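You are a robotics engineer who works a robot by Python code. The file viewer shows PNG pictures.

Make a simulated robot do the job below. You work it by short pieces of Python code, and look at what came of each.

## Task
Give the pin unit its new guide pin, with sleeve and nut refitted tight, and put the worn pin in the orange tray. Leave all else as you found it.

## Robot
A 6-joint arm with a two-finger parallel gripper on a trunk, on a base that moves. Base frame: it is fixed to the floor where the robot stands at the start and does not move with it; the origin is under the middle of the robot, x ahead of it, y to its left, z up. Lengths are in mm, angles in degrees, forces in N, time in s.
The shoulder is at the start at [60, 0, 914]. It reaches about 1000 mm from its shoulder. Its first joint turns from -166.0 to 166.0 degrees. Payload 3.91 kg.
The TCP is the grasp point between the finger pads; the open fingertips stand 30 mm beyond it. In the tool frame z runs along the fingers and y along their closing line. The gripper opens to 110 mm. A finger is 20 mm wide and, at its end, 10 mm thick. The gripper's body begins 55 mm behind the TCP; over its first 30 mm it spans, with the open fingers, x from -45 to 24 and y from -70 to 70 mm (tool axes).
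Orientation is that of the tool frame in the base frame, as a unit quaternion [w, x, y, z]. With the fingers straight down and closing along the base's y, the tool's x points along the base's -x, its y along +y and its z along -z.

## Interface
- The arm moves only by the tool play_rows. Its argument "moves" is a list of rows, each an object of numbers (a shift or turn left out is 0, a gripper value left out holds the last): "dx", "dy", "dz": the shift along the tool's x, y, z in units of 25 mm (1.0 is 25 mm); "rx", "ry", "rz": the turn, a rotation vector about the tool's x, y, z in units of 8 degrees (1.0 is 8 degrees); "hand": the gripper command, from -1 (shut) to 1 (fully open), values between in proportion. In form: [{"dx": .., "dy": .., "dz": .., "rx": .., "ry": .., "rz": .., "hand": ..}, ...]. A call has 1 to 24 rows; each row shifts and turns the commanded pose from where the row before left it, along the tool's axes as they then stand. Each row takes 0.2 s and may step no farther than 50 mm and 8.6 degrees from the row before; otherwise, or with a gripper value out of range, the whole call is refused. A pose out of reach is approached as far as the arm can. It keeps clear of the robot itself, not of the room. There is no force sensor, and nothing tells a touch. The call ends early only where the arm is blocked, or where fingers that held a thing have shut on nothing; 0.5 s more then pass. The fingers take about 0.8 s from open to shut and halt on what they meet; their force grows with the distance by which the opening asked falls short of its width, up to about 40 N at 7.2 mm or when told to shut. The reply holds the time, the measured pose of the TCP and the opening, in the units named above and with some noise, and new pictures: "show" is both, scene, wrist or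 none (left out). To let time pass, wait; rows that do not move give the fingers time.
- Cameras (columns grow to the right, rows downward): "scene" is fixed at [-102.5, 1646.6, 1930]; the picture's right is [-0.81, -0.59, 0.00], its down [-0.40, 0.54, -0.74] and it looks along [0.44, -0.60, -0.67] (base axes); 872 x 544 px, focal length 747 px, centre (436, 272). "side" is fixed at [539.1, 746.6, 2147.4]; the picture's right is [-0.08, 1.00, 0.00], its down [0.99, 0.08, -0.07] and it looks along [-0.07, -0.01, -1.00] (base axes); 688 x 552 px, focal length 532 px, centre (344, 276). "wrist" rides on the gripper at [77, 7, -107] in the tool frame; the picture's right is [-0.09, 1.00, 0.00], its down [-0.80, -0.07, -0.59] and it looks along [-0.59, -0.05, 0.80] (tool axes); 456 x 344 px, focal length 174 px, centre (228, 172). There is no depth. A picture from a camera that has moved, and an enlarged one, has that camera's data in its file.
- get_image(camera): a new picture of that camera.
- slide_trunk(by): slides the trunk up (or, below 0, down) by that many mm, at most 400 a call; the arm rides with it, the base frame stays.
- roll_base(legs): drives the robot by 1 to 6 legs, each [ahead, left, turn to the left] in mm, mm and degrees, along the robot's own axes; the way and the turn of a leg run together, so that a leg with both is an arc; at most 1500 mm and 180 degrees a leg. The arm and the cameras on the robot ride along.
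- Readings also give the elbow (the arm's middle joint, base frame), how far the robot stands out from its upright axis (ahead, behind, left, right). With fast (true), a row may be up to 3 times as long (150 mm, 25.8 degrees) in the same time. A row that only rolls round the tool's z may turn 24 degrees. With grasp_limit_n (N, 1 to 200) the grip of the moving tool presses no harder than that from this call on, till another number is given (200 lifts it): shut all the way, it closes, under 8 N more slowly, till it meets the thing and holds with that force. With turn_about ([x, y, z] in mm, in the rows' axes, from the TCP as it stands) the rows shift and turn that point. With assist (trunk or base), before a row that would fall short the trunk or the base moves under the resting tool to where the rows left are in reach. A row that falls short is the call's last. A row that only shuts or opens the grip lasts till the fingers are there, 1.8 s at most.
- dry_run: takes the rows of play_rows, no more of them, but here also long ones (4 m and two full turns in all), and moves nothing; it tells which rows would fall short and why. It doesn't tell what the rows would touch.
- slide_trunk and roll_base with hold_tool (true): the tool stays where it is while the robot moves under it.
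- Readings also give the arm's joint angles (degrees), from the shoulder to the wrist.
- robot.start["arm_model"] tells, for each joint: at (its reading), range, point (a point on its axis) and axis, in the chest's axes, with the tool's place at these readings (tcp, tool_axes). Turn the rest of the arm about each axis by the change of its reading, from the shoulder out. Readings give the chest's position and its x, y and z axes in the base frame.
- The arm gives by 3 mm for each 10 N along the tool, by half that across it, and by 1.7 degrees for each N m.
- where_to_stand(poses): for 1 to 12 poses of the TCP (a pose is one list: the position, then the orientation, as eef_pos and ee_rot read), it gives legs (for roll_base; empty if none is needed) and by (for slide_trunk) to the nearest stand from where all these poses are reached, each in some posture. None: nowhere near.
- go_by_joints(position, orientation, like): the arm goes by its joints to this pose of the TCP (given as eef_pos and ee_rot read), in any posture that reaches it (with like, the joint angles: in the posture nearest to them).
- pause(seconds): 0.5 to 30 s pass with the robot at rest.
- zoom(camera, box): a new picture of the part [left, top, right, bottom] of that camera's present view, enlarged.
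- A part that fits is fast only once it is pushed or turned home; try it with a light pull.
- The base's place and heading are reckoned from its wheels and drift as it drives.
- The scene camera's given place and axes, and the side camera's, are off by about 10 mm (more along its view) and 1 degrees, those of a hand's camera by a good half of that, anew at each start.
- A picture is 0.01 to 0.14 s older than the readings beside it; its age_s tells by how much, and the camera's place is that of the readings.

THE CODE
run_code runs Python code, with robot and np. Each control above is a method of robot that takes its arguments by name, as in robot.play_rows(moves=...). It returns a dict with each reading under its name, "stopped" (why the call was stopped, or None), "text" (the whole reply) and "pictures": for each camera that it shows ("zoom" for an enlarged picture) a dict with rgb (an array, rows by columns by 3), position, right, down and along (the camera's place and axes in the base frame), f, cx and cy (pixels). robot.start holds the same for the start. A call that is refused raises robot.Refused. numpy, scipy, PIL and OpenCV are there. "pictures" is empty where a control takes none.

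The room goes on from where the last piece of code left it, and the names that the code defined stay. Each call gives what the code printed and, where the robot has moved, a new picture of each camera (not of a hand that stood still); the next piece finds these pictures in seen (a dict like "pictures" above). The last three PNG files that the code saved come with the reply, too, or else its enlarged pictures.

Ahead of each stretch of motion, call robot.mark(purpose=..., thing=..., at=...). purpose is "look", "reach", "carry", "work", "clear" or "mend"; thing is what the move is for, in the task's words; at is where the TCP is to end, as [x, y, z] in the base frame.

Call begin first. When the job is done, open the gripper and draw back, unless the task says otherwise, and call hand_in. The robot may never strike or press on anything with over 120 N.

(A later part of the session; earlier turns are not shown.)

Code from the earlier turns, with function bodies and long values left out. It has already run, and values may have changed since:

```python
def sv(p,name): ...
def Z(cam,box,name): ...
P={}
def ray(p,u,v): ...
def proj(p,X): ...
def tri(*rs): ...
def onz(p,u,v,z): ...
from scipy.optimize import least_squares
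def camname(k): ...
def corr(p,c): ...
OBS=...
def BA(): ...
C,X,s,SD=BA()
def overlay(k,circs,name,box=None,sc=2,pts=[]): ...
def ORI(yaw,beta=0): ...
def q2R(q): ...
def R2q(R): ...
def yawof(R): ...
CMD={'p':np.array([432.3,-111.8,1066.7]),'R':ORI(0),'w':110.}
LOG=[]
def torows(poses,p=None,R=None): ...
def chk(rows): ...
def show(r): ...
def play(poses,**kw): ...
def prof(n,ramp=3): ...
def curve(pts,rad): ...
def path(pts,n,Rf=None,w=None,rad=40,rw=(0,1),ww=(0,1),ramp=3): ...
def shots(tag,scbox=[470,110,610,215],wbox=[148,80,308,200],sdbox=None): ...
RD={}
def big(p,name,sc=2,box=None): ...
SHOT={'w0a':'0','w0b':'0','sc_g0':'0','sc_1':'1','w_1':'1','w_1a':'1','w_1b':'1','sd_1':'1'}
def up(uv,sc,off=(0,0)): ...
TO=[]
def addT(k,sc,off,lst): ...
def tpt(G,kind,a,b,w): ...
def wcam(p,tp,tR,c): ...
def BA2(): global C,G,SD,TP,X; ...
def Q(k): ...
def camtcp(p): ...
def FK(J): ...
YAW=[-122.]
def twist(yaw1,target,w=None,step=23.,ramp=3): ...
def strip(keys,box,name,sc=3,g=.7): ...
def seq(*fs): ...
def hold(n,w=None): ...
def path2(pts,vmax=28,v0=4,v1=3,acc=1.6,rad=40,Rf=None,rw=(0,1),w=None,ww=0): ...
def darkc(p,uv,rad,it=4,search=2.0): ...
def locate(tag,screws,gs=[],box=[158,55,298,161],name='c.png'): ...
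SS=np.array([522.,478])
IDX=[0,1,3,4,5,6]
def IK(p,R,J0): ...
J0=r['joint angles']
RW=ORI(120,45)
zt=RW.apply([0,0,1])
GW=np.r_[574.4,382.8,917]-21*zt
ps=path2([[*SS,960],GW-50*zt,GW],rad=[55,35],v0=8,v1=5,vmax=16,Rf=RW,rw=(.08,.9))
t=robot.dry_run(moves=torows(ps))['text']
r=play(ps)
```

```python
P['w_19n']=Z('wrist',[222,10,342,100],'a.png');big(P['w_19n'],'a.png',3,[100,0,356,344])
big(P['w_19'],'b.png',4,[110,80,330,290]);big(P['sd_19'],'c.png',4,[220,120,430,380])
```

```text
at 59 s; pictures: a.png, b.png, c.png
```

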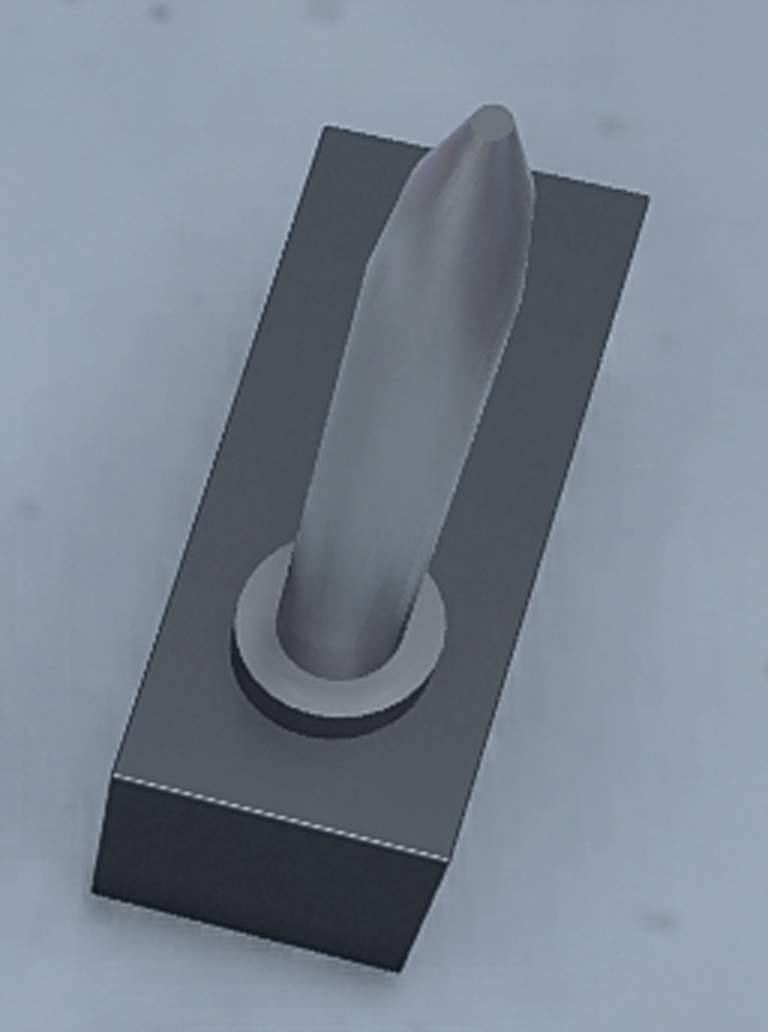

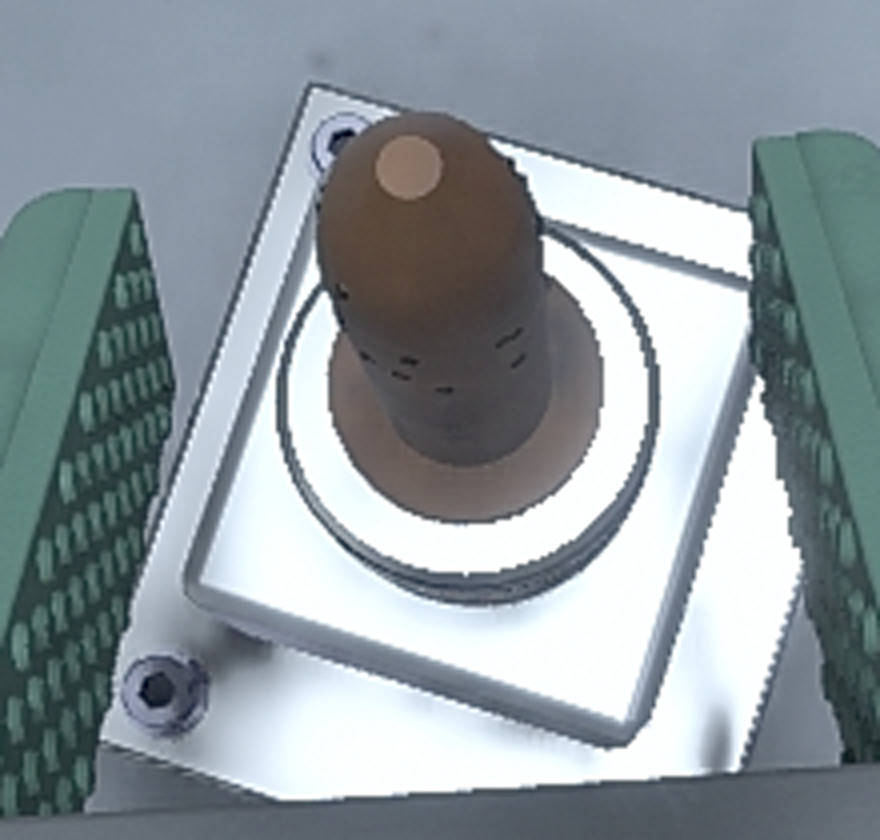

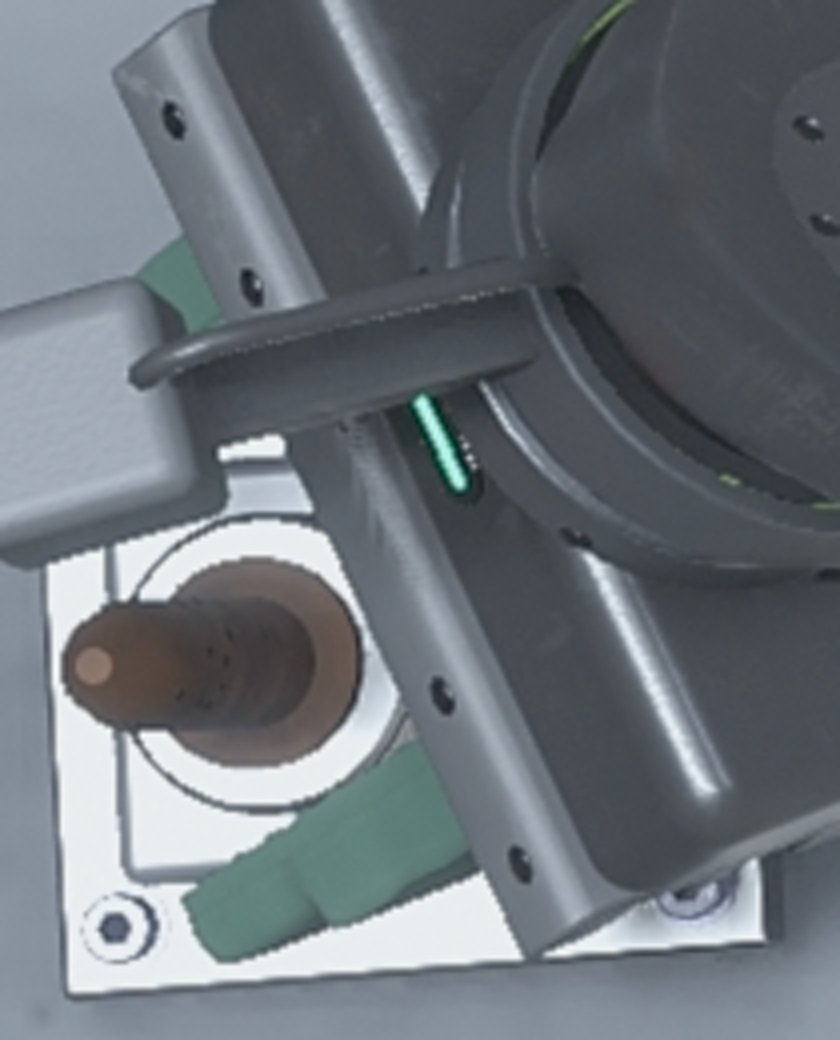

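```python
SHOT.update({'w_19':'19','w_19n':'19','sd_19':'19'})
for n,uv in {'ntip':(492,123),'b4':(324,126),'b3':(649,198),'b2':(114,774),'b1':(448,860),'b1t':(400,972)}.items(): OBS[n]['w_19n']=up(uv,3,(100,0))
OBS['s2']['w_19']=up((155,690),4,(110,80))
OBS['otip2']={'w_19':up((409,167),4,(110,80)),'sd_19':up((94,665),4,(220,120)),'w_14':up((389,851),4,(130,40))}
addT('sd_19',4,(220,120),[('gb',1,1,(175,120)),('ga',1,1,(253,287)),('ga',1,-1,(443,696)),('gb',1,-1,(521,863))])
BA2();print(X['otip2'])
UC=np.mean([X[n] for n in ['s1','s2','s3','s4']],axis=0)[:2]
tp,tR=TP['19'];print(tp,tR.inv().apply(np.r_[UC,918]-tp),tR.inv().apply(X['otip2']-tp))
for t in ['1','2','3','14','15','17','19']: print(t,TP[t][0]-RD[t][0]['p'])
```

```text
cost 39.073491173203706 {'scene': array([ 0.26, -7.2 , 14.5 , -0.47, -0.94,  0.26]), 'side': array([ -0.95,   1.62, -10.77,   0.09,   0.26,   0.21]), 'wrist': array([ 0.7 ,  1.73, -7.54,  0.56,  0.17, -0.19])} G [ 22.98  25.06  45.66 -63.2    5.44  16.54 -47.91   9.43  29.88]
{'0': array([-0.39,  1.12,  0.33,  0.15,  0.11, -0.03]), '1': array([ 0.49,  0.43, -0.09, -0.01,  0.01,  0.  ]), '14': array([ 0.31, -0.61,  0.91,  0.01,  0.01, -0.03]), '15': array([-0.02, -0.6 ,  0.14, -0.01,  0.  , -0.  ]), '17': array([-0.6 , -0.04, -0.68, -0.01,  0.01, -0.03]), '19': array([-0.19,  0.4 , -0.42,  0.01, -0.07,  0.08]), '2': array([-0.03,  0.22, -0.04, -0.01, -0.01, -0.  ]), '3': array([-0.1 , -0.15,  0.16, -0.  ,  0.01, -0.01])}
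[(('bh', 'sc_new'), np.float64(-2.5))]
s1 [539.99 413.37 834.18] [0.27 0.28 0.53]
s2 [600.92 422.75 834.26] [0.29 0.29 0.52]
s3 [550.95 342.33 834.28] [0.28 0.31 0.52]
s4 [611.99 351.93 834.26] [0.29 0.31 0.54]
otip [576.01 382.53 955.08] [0.26 0.29 0.56]
ntip [581.33 217.24 909.32] [0.33 0.46 0.57]
b1 [556.19 238.1  843.15] [0.32 0.42 0.58]
b1t [556.05 238.25 820.05] [0.33 0.45 0.66]
centre [575.96 382.59 834.25]
[576.   382.3  954.17]
[567.51 396.3  934.98] [-0.55 -0.44 23.39] [25.14 -0.15 -2.07]
1 [ 0.49 -0.27 -0.69]
2 [-1.73  1.42  0.26]
3 [0.5  0.75 0.66]
14 [1.51 0.19 1.51]
15 [0.98 0.6  0.84]
17 [ 2.1  -1.44  2.82]
19 [0.54 0.64 3.13]
at 59 s; pictures: none, as the robot has not moved
```

```python
ZT=820.1
r=play(hold(1,0));P['w_20']=Z('wrist',[148,100,308,220],'c.png')
robot.mark(purpose='work',thing='worn pin',at=list(GW+[0,0,38]))
r=play(path2([GW+[0,0,38]],v0=2,v1=6,vmax=7))
shots('21',wbox=[148,100,308,220],sdbox=[130,260,270,372])
```

```text
t 60.3 pos [567.4, 395.9, 935.0] cmd [566.98 395.66 931.85] yaw 120.2/120.0 roterr [ 0.15 -0.06  0.38] w 15.1 J [-54.3, 56.6, 0.0, 50.2, -40.3, 93.8, -61.2] chest [1.7, 2.5, 913.1] stop None
t 62.4 pos [568.9, 396.0, 972.6] cmd [566.98 395.66 969.85] yaw 120.4/120.0 roterr [0.17 0.17 0.3 ] w 15.1 J [-54.2, 55.0, 0.0, 47.0, -40.5, 97.5, -64.4] chest [1.7, 2.5, 913.1] stop None
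at 62 s; pictures: scene, wrist, side, a.png, b.png, c.png
```

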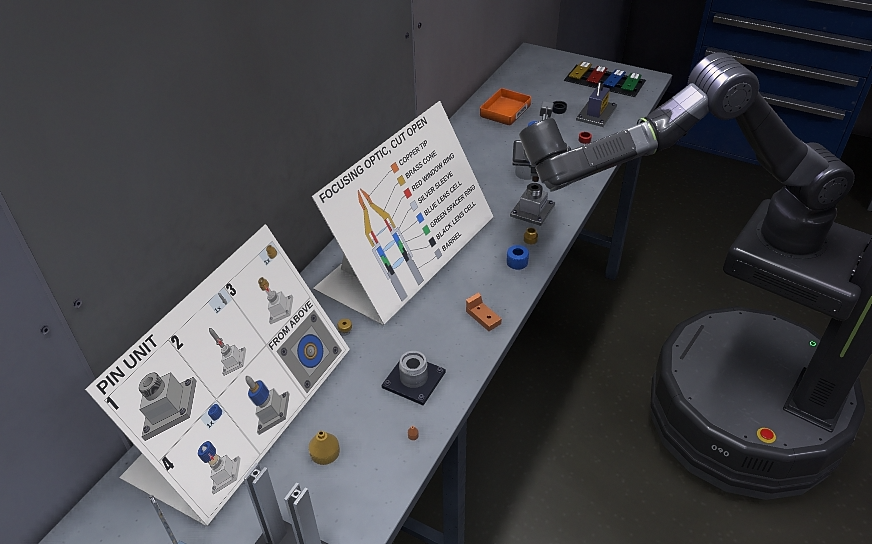

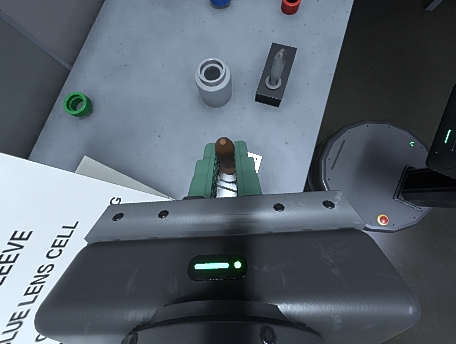

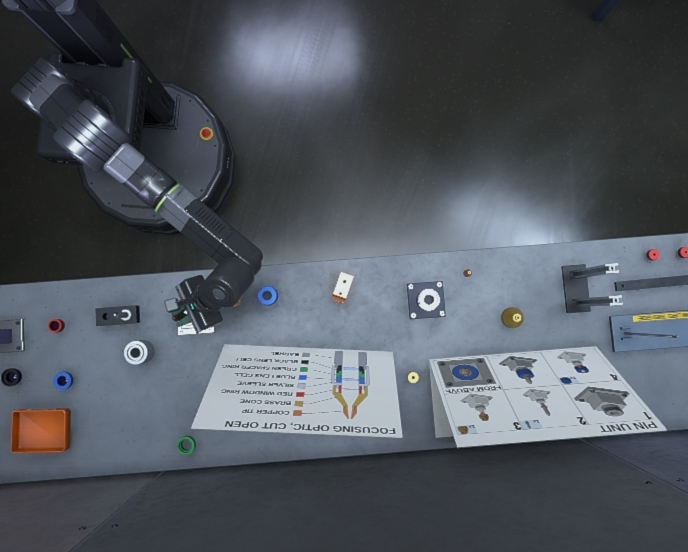

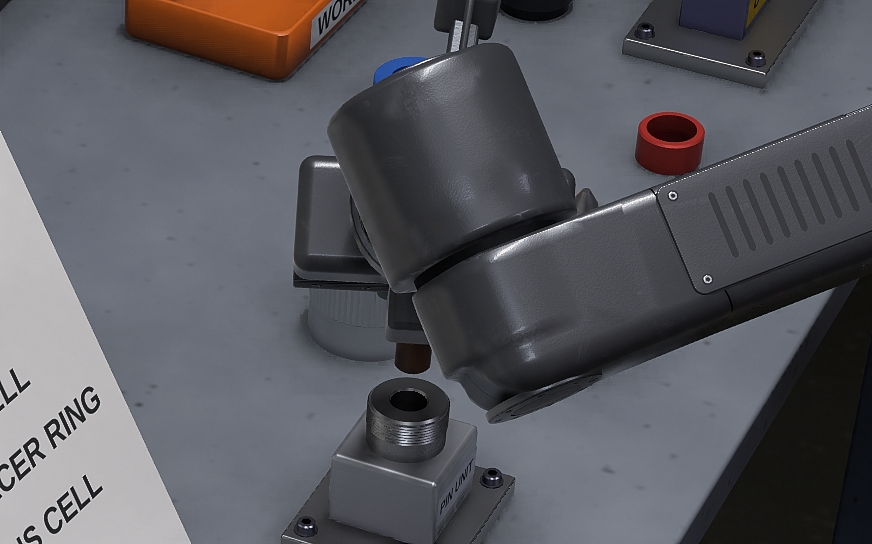

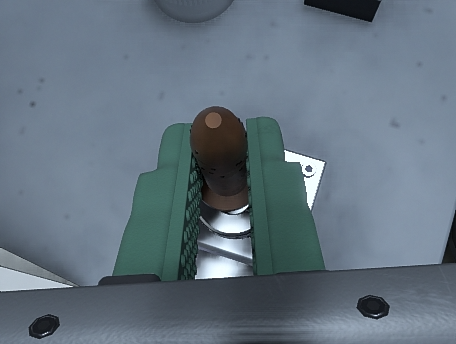

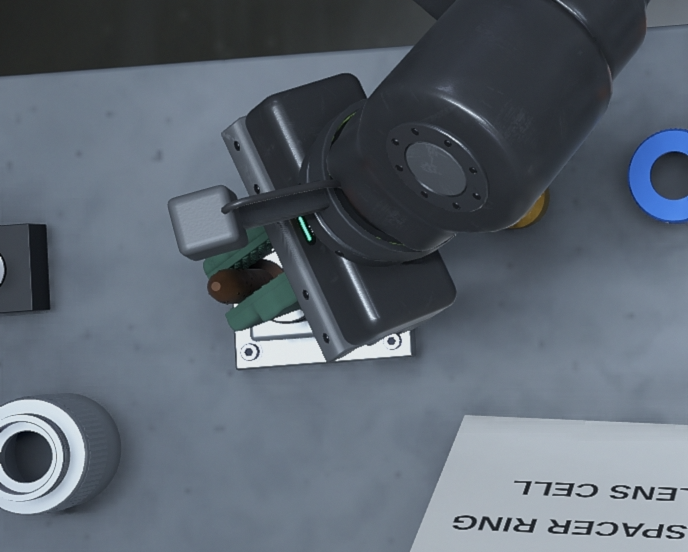

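```python
cs=[tri(ray(Q('sd_tray'),*a),ray(Q('sc_tray'),*b)) for a,b in zip([(40,380),(202,374),(202,504),(37,505)],[(287,201),(197,293),(67,251),(160,166)])]
print(cs);TC=np.mean([c[0] for c in cs],axis=0);print(TC)
RT=ORI(55,-45);zt=RT.apply([0,0,1]);az=np.array([np.cos(np.radians(55)),np.sin(np.radians(55)),0])
GT=np.r_[TC[:2],0]+[3,0,0]-4*az+[0,0,841]-22.8*zt;print(GT)
ps=path2([CMD['p']+[25,-35,40],np.r_[GT[:2]+[-12,0],975],GT],rad=[40,90],v0=10,v1=5,vmax=34,Rf=RT,rw=(.01,.92))
print(chk(torows(ps)));t=robot.dry_run(moves=torows(ps))['text'];print(t)
J=r['joint angles']
for p_,R_,_ in ps:
    J,e=IK(p_,R_,J);print(p_.round(),'shank',(p_+R_.apply([-36,0,59])).round(),'cam',(p_+R_.apply([95,8,-115])).round(),'wr',(p_+R_.apply([0,0,-205])).round(),J.round())
overlay('sc_21',[(*UC,888.7,17),(*UC,888.7,34),(*UC,906.5,16)],'a.png',[340,320,480,470],6)
```

```text
[(array([833.33, -26.65, 850.71]), [0.8469551904659636, 0.8469551904657753]), (array([821.34,  96.48, 847.4 ]), [2.5154508903840274, 2.5154508903843227]), (array([916.15, 107.15, 849.73]), [0.4843890008451815, 0.4843890008449903]), (array([927.06, -18.64, 849.37]), [0.09110693601027131, 0.09110693601010163])]
[874.47  39.58 849.3 ]
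[865.93  23.1  857.12]
(22, np.float64(32.11087781227726), np.float64(7.118612270154907))
every row is in reach
[571. 390. 976.] shank [579. 376. 909.] cam [ 557.  398. 1125.] wr [ 499.  516. 1121.] [-54.  55.   0.  46. -41.  98. -65.]
[577. 381. 986.] shank [585. 370. 919.] cam [ 563.  381. 1135.] wr [ 508.  500. 1138.] [-52.  54.   0.  46. -39.  97. -64.]
[590. 365. 999.] shank [597. 361. 931.] cam [ 574.  350. 1147.] wr [ 526.  471. 1163.] [-50.  51.   0.  46. -35.  95. -63.]
[ 608.  340. 1007.] shank [616. 343. 938.] cam [ 591.  310. 1152.] wr [ 550.  431. 1181.] [-46.  49.   0.  46. -31.  92. -62.]
[ 628.  314. 1005.] shank [637. 325. 937.] cam [ 608.  270. 1146.] wr [ 574.  389. 1188.] [-42.  48.   0.  47. -27.  89. -60.]
[ 647.  289. 1002.] shank [657. 306. 936.] cam [ 624.  231. 1138.] wr [ 596.  347. 1192.] [-38.  47.   0.  48. -22.  85. -60.]
[ 667.  264. 1000.] shank [679. 287. 936.] cam [ 639.  193. 1128.] wr [ 618.  303. 1195.] [-34.  46.   0.  48. -17.  81. -60.]
[687. 239. 997.] shank [700. 268. 936.] cam [ 653.  156. 1117.] wr [ 638.  260. 1195.] [-30.  46.   0.  47. -12.  78. -60.]
[706. 213. 995.] shank [722. 249. 937.] cam [ 667.  120. 1104.] wr [ 658.  215. 1194.] [-26.  46.   0.  46.  -7.  76. -61.]
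[726. 188. 992.] shank [744. 228. 939.] cam [ 680.   86. 1091.] wr [ 676.  171. 1190.] [-21.  46.   0.  45.  -1.  74. -62.]
[746. 163. 989.] shank [766. 208. 941.] cam [ 693.   53. 1076.] wr [ 693.  128. 1184.] [-17.  47.   0.  43.   5.  73. -63.]
[765. 137. 987.] shank [789. 186. 944.] cam [ 706.   22. 1061.] wr [ 709.   84. 1177.] [-13.  49.   0.  40.  12.  72. -64.]
[785. 112. 984.] shank [812. 164. 947.] cam [ 718.   -7. 1046.] wr [ 724.   42. 1167.] [ -9.  51.   0.  37.  18.  72. -64.]
[804.  87. 981.] shank [835. 140. 950.] cam [ 731.  -34. 1029.] wr [ 738.    1. 1155.] [ -5.  53.   0.  34.  24.  72. -65.]
[824.  63. 973.] shank [857. 117. 948.] cam [ 743.  -58. 1008.] wr [ 751.  -38. 1137.] [ -2.  56.   0.  31.  30.  72. -65.]
[841.  42. 956.] shank [878.  97. 937.] cam [753. -77. 977.] wr [ 762.  -71. 1108.] [  2.  59.   0.  29.  37.  70. -65.]
[854.  29. 930.] shank [893.  84. 914.] cam [762. -88. 944.] wr [ 771.  -90. 1075.] [  3.  62.   0.  28.  40.  69. -66.]
[861.  24. 901.] shank [900.  79. 884.] cam [769. -93. 915.] wr [ 778.  -95. 1045.] [  4.  64.   0.  27.  41.  67. -68.]
[863.  23. 881.] shank [902.  78. 865.] cam [772. -94. 896.] wr [ 780.  -96. 1026.] [  4.  66.   0.  27.  41.  66. -69.]
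[865.  23. 869.] shank [903.  78. 853.] cam [773. -94. 883.] wr [ 782.  -96. 1014.] [  4.  66.   0.  28.  42.  66. -70.]
[865.  23. 862.] shank [904.  78. 846.] cam [774. -94. 876.] wr [ 782.  -96. 1007.] [  4.  67.   0.  28.  42.  65. -70.]
[866.  23. 857.] shank [904.  78. 841.] cam [774. -94. 871.] wr [ 783.  -96. 1002.] [  4.  67.   0.  28.  42.  65. -70.]
at 62 s; pictures: scene, wrist, side, a.png
```

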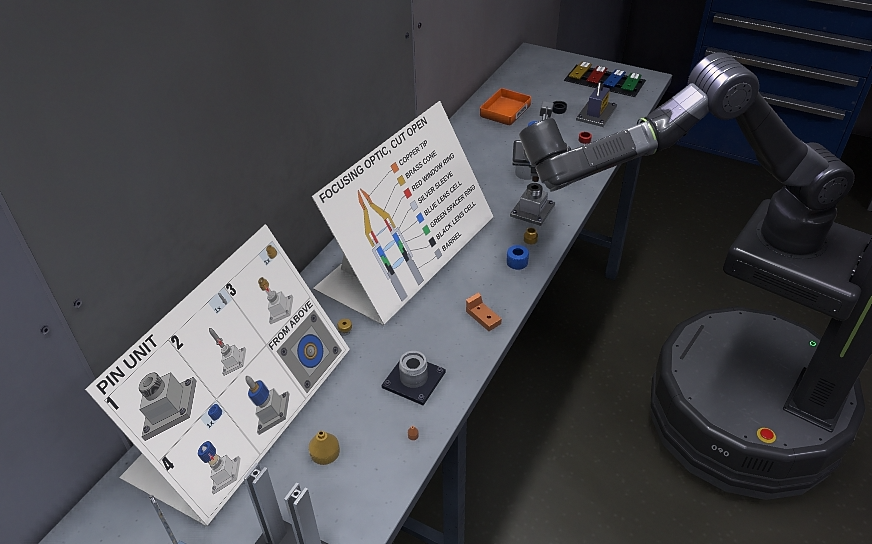

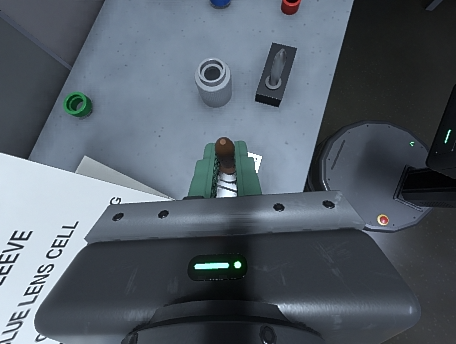

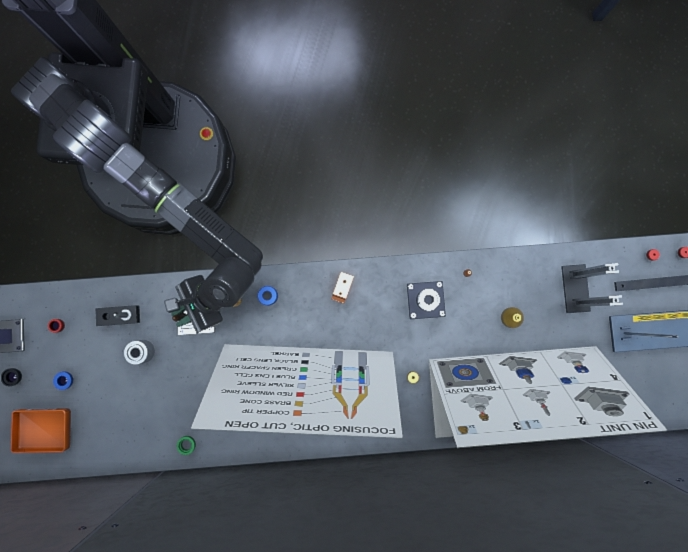

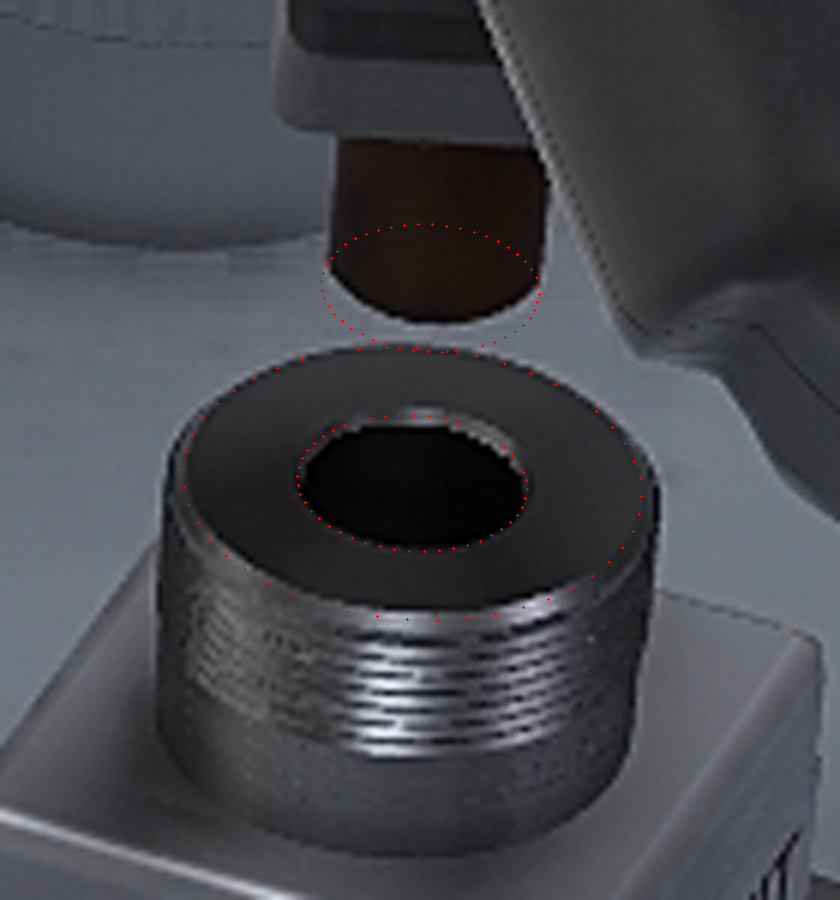

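```python
GT=GT+[-2,0,1]
ps=path2([CMD['p']+[25,-35,35],np.r_[GT[:2]+[-6,0],965],GT],rad=[40,90],v0=10,v1=5,vmax=34,Rf=RT,rw=(.01,.92))
print(chk(torows(ps)));t=robot.dry_run(moves=torows(ps))['text'];print(t);assert 'every row' in t
robot.mark(purpose='carry',thing='worn pin',at=list(GT))
r=play(ps)
shots('22',scbox=[460,55,600,143],wbox=[128,80,328,230],sdbox=[0,380,110,468])
```

```text
(21, np.float64(33.31228891208919), np.float64(7.118612270154907))
every row is in reach
t 67.6 pos [866.4, 24.2, 859.4] cmd [863.93  23.1  858.12] yaw 55.2/55.0 roterr [-0.08  0.23  0.35] w 15.0 J [3.6, 66.7, 0.0, 28.0, 41.8, 65.1, -70.3] chest [2.1, -0.8, 913.6] stop None
at 68 s; pictures: scene, wrist, side, a.png, b.png, c.png
```

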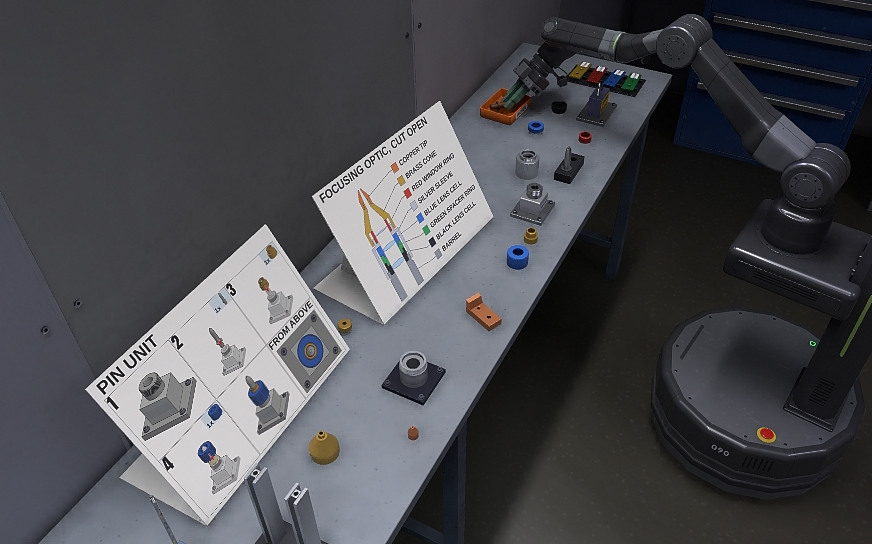

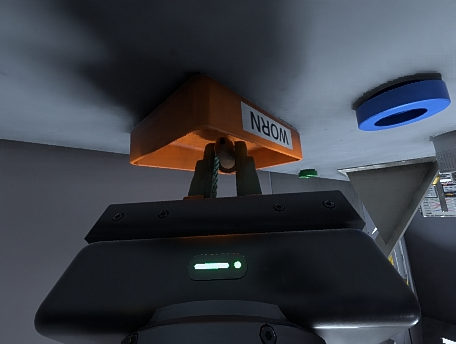

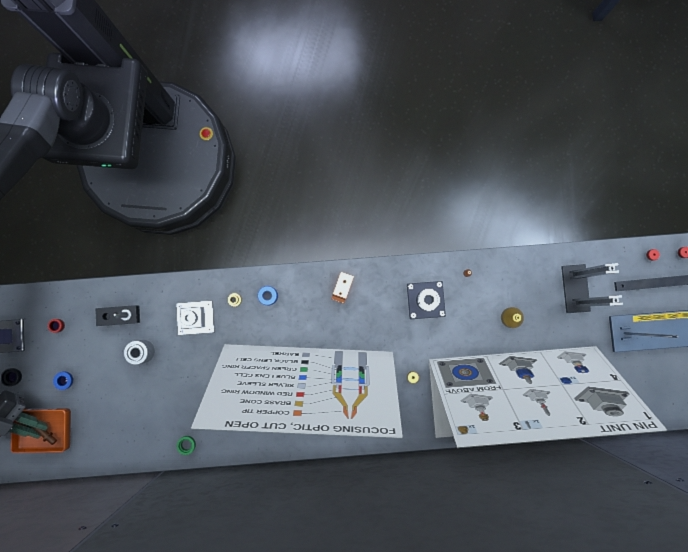

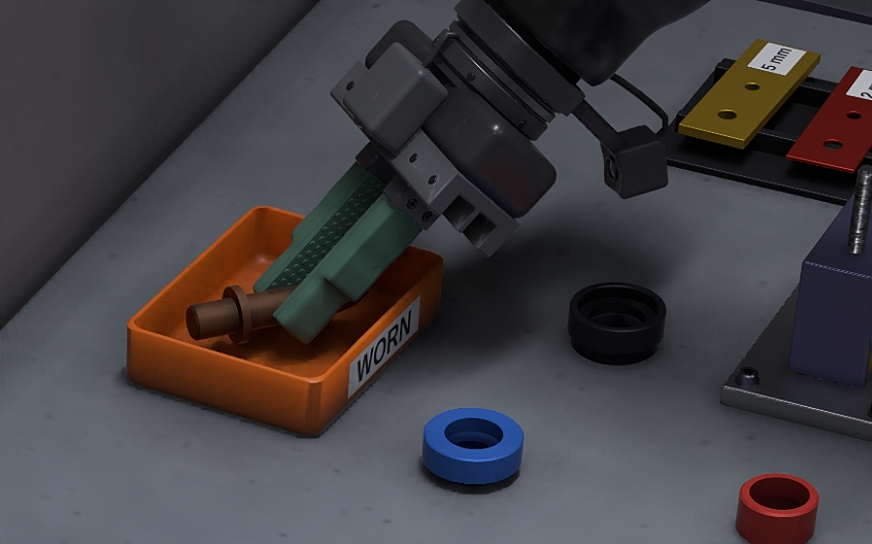

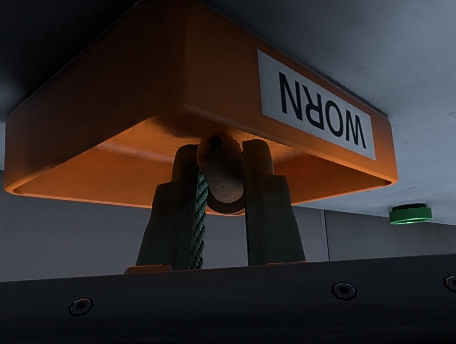

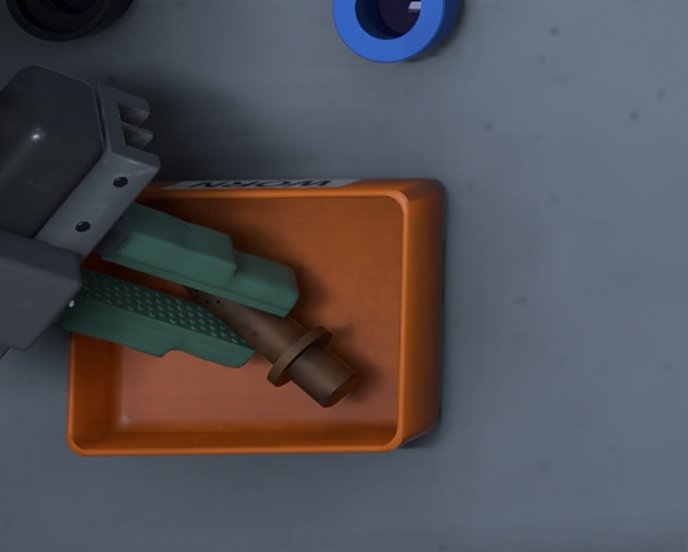

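```python
r=play(path([GT+[0,0,-6]],2))
robot.mark(purpose='clear',thing='worn pin',at=list(GT+[-10,-10,60]))
r=play(hold(1,32))
P['sc_23']=Z('scene',[460,55,600,143],'a.png')
P['sd_bore']=Z('side',[165,293,229,344],'b.png');P['sc_bore']=Z('scene',[492,175,576,227],'c.png')
overlay('sd_bore',[(*UC,889,17.6),(*UC,889,34)],'b.png',[200,150,450,400],4)
overlay('sc_bore',[(*UC,889,17.6),(*UC,889,34)],'c.png',[330,60,560,280],4)
```

```text
t 68.4 pos [864.4, 24.0, 854.7] cmd [863.93  23.1  852.12] yaw 55.3/55.0 roterr [-0.01  0.09  0.38] w 15.0 J [3.7, 66.8, 0.0, 28.7, 42.1, 64.6, -70.9] chest [2.0, -0.9, 913.6] stop None
t 69.1 pos [865.9, 24.5, 855.0] cmd [863.93  23.1  852.12] yaw 55.3/55.0 roterr [-0.13  0.08  0.29] w 32.0 J [3.7, 67.0, 0.0, 28.2, 42.0, 64.8, -70.7] chest [1.9, -0.9, 913.6] stop None
at 69 s; pictures: scene, wrist, side, a.png, b.png, c.png
```

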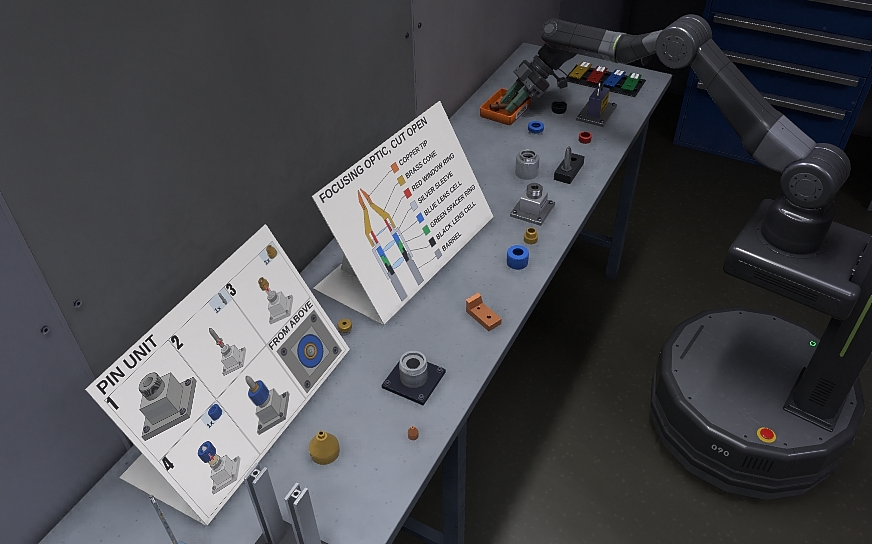

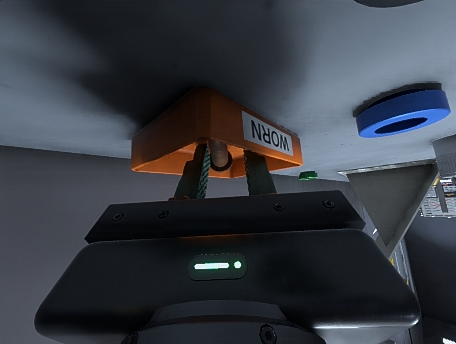

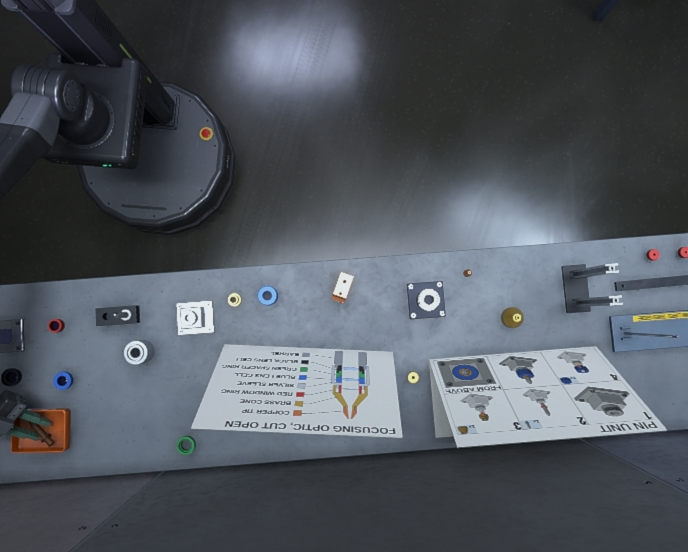

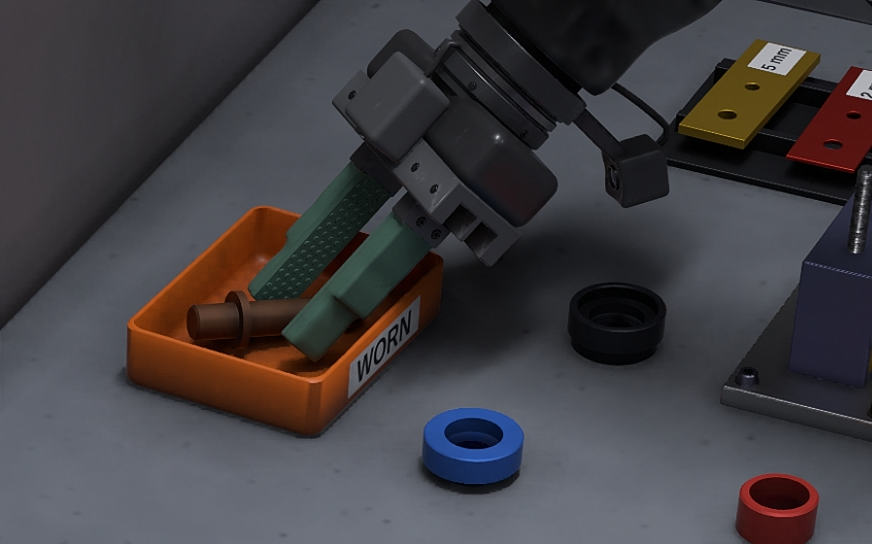

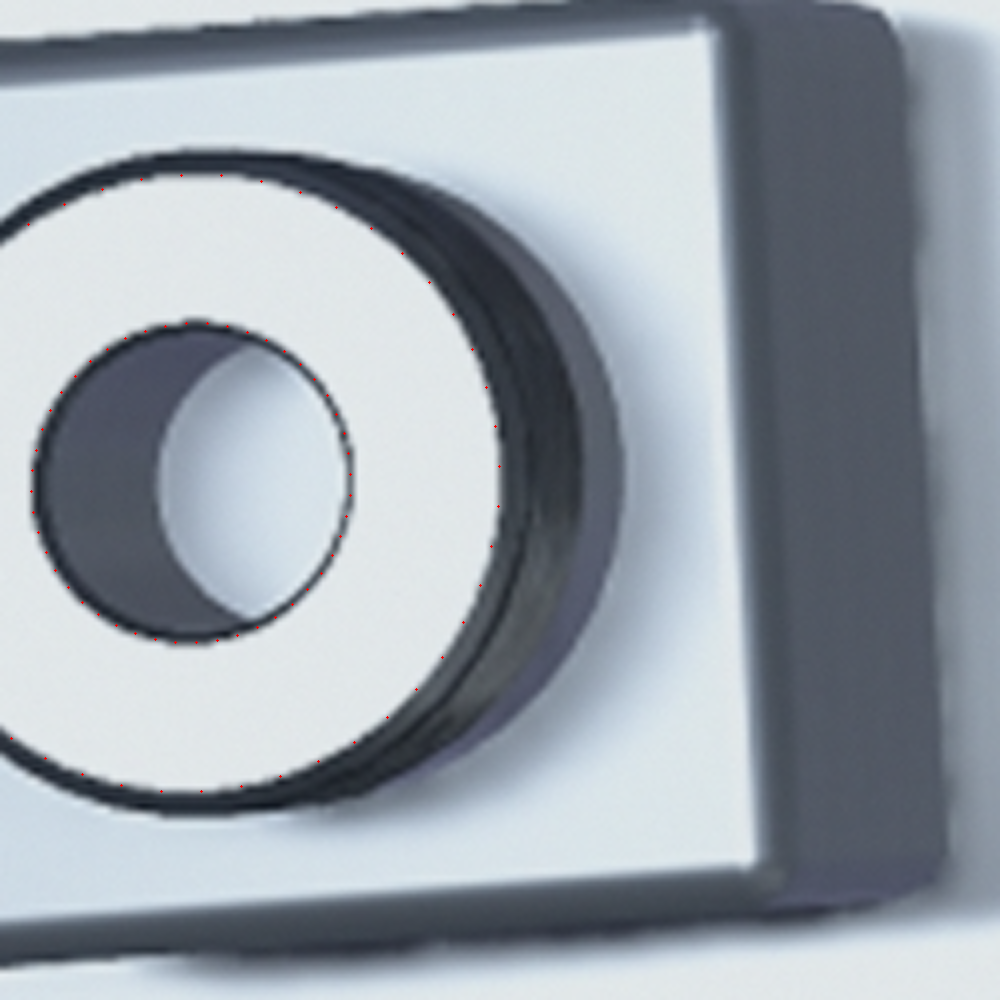

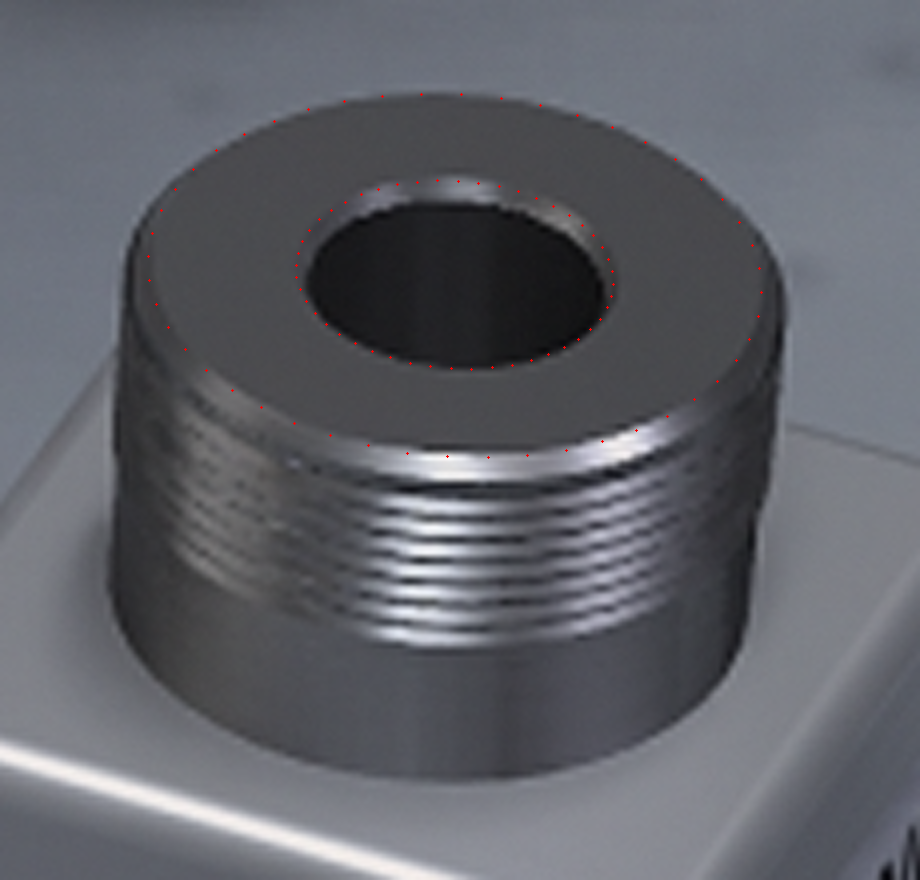

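```python
N=X['ntip'][:2].copy();OFF=np.array([1.3,0.4,1.3])
RN=ORI(28);Nc=N-OFF[:2]
ps=path2([CMD['p']+[-10,-8,100],[*Nc,985],[*Nc,897]],rad=[60,40],v0=8,v1=6,vmax=32,Rf=RN,rw=(.08,.88),w=44,ww=.3)
print(chk(torows(ps)));t=robot.dry_run(moves=torows(ps))['text'];print(t);assert 'every row' in t
robot.mark(purpose='reach',thing='new guide pin',at=[*N,890])
r=play(ps);YAW[0]=28.
shots('24',scbox=[505,100,645,205],wbox=[148,100,308,220]);P['w_24L']=Z('wrist',[128,70,308,206],'b.png')
big(P['w_24L'],'b.png',2);big(P['sc_24'],'a.png',3,[270,90,560,450])
```

```text
(20, np.float64(30.85366123331233), np.float64(4.737768422538188))
every row is in reach
t 74.3 pos [582.6, 215.7, 898.1] cmd [580.03 216.84 897.  ] yaw 28.2/28.0 roterr [ 0.   -0.    0.24] w 43.7 J [-29.1, 40.1, 0.0, 70.1, 0.0, 69.8, 0.7] chest [1.6, 1.2, 913.5] stop None
at 74 s; pictures: scene, wrist, side, b.png, a.png
```

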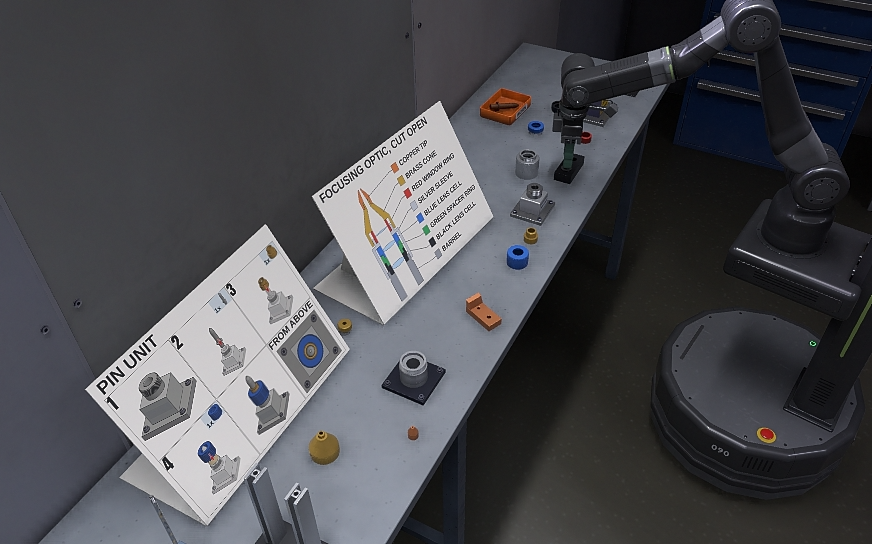

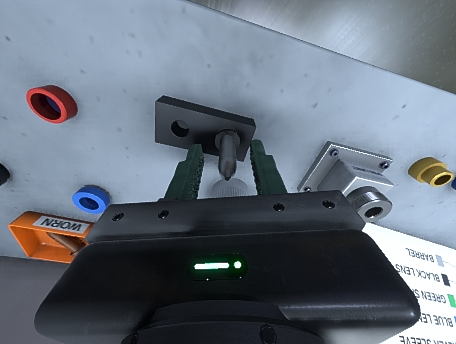

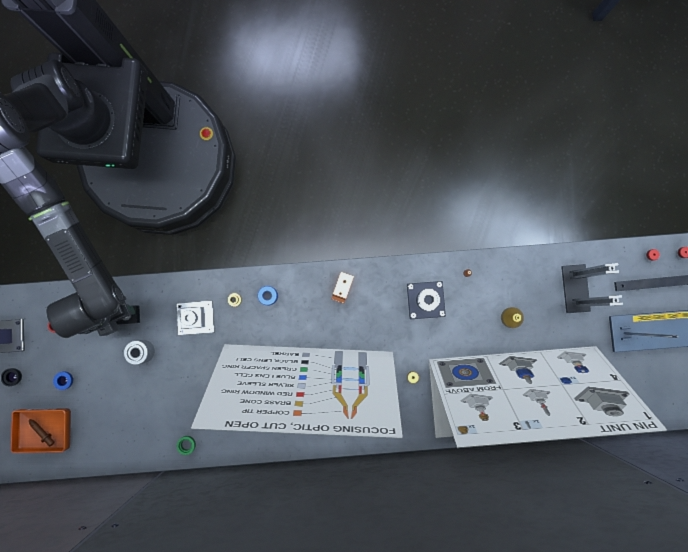

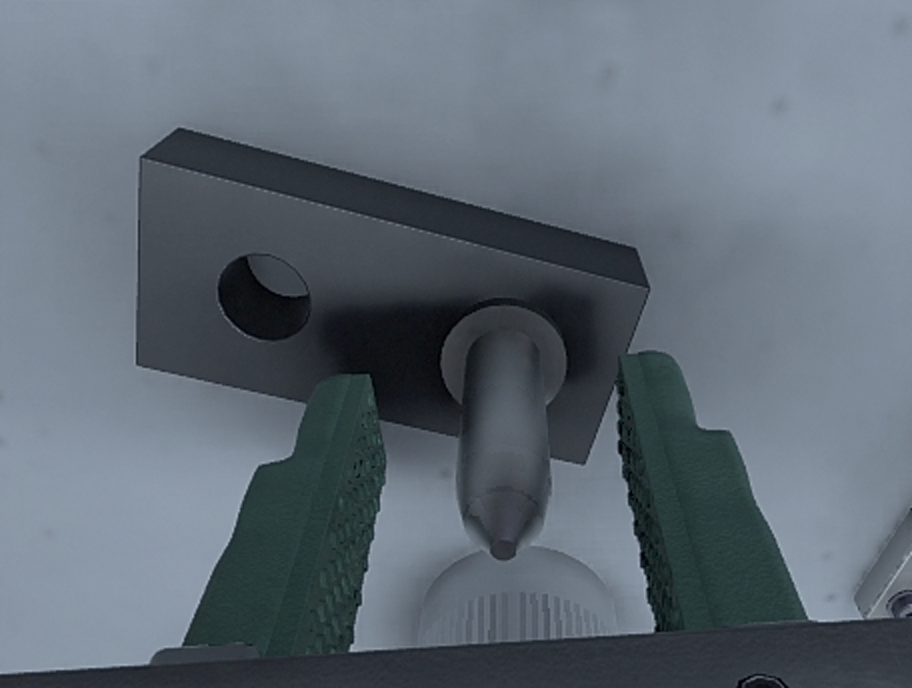

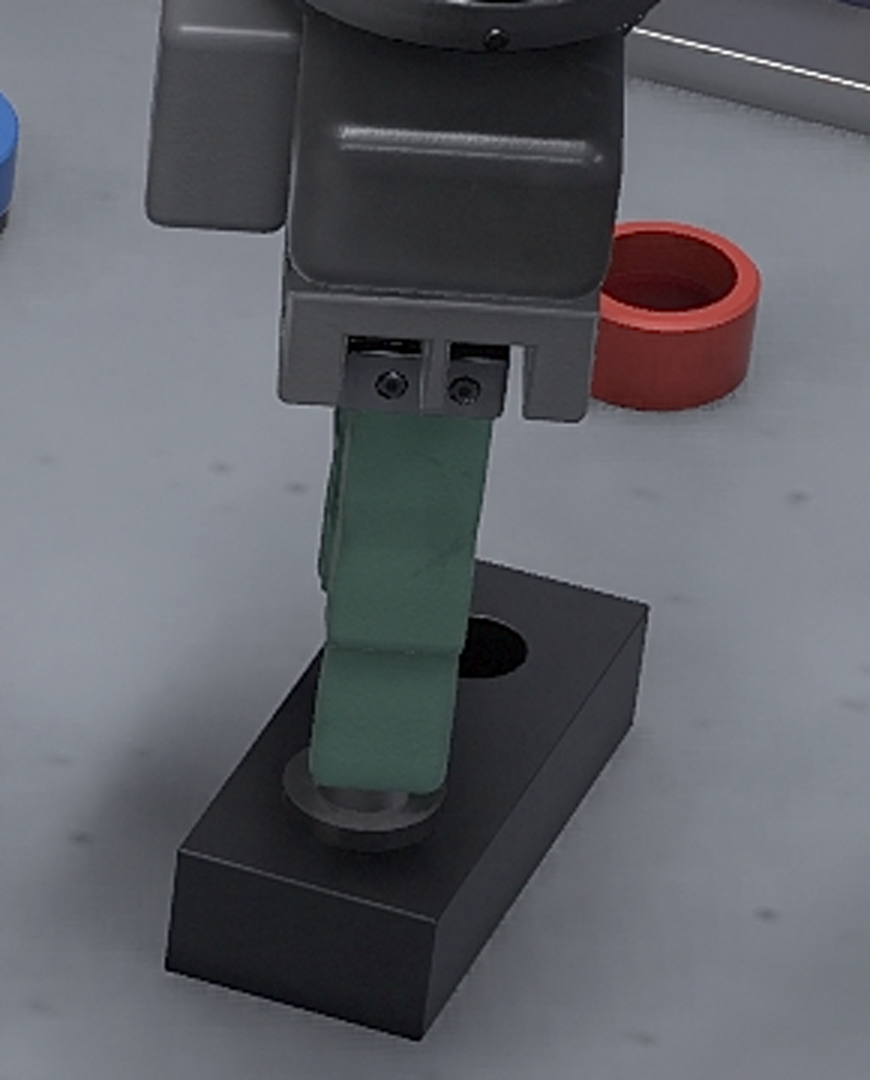

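```python
SHOT.update({'w_24':'24','w_24L':'24','sc_24':'24'})
for n,uv in {'ntip':(503,549),'b4':(136,364),'b3':(141,157),'b2':(584,464),'b1':(649,288),'b1t':(637,248)}.items(): OBS[n]['w_24L']=up(uv,2)
addT('sc_24',3,(270,90),[('f',-1,1,(391,384)),('f',1,1,(464,389))])
BA2();UC=np.mean([X[n] for n in ['s1','s2','s3','s4']],axis=0)[:2];N=X['ntip'][:2].copy()
tp,tR=TP['24'];print(tp,tR.inv().apply(X['ntip']-tp),X['ntip']-tp)
overlay('w_24',[(*N,847.2,26),(*N,843.2,26),(*N,909.3,4)],'a.png',[150,60,320,260],5)
```

```text
cost 42.312547756025495 {'scene': array([ 1.04, -6.81, 13.51, -0.46, -0.97,  0.26]), 'side': array([ -1.22,   1.22, -11.7 ,   0.08,   0.28,   0.18]), 'wrist': array([ 0.72,  1.75, -7.71,  0.58,  0.16, -0.2 ])} G [ 23.02  25.08  45.7  -63.28   5.46  16.48 -47.92   9.44  29.9 ]
{'0': array([-0.18,  0.91,  0.42,  0.15,  0.08, -0.03]), '1': array([ 0.59,  0.35, -0.06, -0.02,  0.01,  0.01]), '14': array([ 0.39, -0.56,  0.98,  0.01,  0.01, -0.02]), '15': array([ 0.07, -0.57,  0.19, -0.01, -0.  , -0.  ]), '17': array([-0.56,  0.05, -0.64, -0.01,  0.01, -0.02]), '19': array([-0.06,  0.36, -0.46,  0.04, -0.08,  0.09]), '2': array([ 0.06,  0.16, -0.04, -0.02, -0.01, -0.  ]), '24': array([-0.86,  0.12, -0.12, -0.03,  0.04, -0.  ]), '3': array([ 0.  , -0.21,  0.17, -0.01,  0.01, -0.01])}
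[(('bh', 'sc_new'), np.float64(-2.5)), (('w_1a', 't', 1, -1), np.float64(1.9))]
s1 [540.11 413.38 834.18] [0.27 0.27 0.51]
s2 [601.09 422.78 834.26] [0.29 0.28 0.51]
s3 [551.11 342.29 834.29] [0.27 0.28 0.5 ]
s4 [612.18 351.92 834.26] [0.28 0.28 0.52]
otip [576.15 382.52 955.17] [0.25 0.27 0.55]
ntip [581.57 217.05 909.29] [0.31 0.35 0.51]
b1 [556.47 238.02 843.2 ] [0.3  0.34 0.53]
b1t [556.3  238.22 820.11] [0.31 0.36 0.59]
centre [576.12 382.59 834.25]
[581.74 215.82 897.98] [ -0.43   1.16 -11.31] [-0.16  1.23 11.31]
at 74 s; pictures: a.png
```

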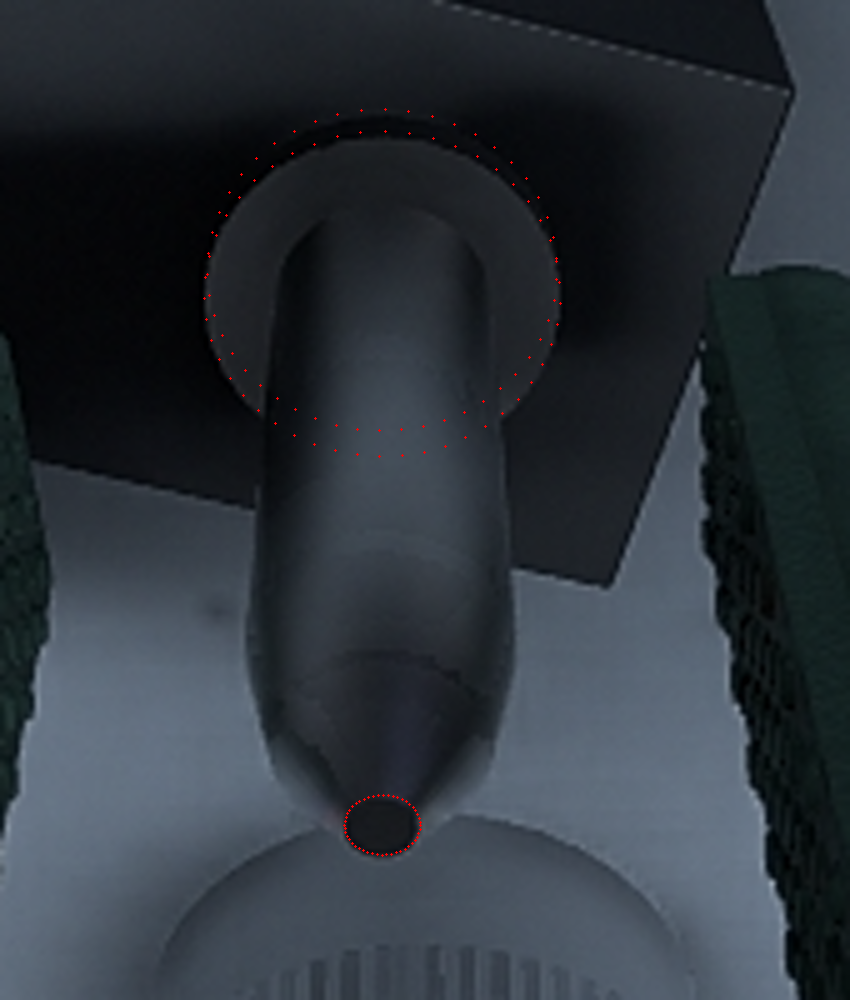

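```python
g=CMD['p']+[-0.1,1.3,-9]
r=play(seq(lambda:path([g],2,w=30),lambda:hold(1,0)));P['w_25']=Z('wrist',[148,100,308,220],'c.png');RD['25']=LOG[-1]
assert 13<r['grip_width']<18
U3=np.array([574.4,383.5])
robot.mark(purpose='carry',thing='new guide pin',at=[*UC,935])
ps=path2([[*g[:2],985],[*U3,985],[*U3,957]],rad=[55,22],v0=3,v1=4,vmax=24)
print(chk(torows(ps)));r=play(ps)
shots('26',wbox=[148,100,308,220])
P['sc_26z']=Z('scene',[492,152,576,204],'a.png');P['w_26z']=Z('wrist',[188,100,268,160],'b.png');big(P['w_26z'],'b.png',2)
tp,tR=locate('26',['s1','s3','s4'],[('f',1,1),('f',-1,1)][:0])
```

```text
t 75.6 pos [580.5, 217.5, 888.5] cmd [579.93 218.14 888.  ] yaw 28.3/28.0 roterr [-0.28  0.17  0.35] w 15.2 J [-29.3, 40.7, 0.0, 70.6, -0.1, 68.8, 1.0] chest [1.6, 1.2, 913.5] stop None
(17, np.float64(22.695543269825023), np.float64(0.0))
t 79.3 pos [575.5, 384.3, 957.4] cmd [574.4 383.5 957. ] yaw 28.3/28.0 roterr [-0.28  0.17  0.35] w 15.2 J [-42.5, 47.4, 0.0, 47.1, 0.0, 85.6, 14.1] chest [1.4, 2.5, 914.5] stop None
TCP [574.96 383.45 957.17] corr [-0.54 -0.85 -0.23 -0.03  0.05 -0.03] res [-0.03  0.24 -0.23 -0.2   0.14 -0.32] tilt [-0.31  0.21  0.32]
at 79 s; pictures: scene, wrist, side, a.png, b.png, c.png
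```

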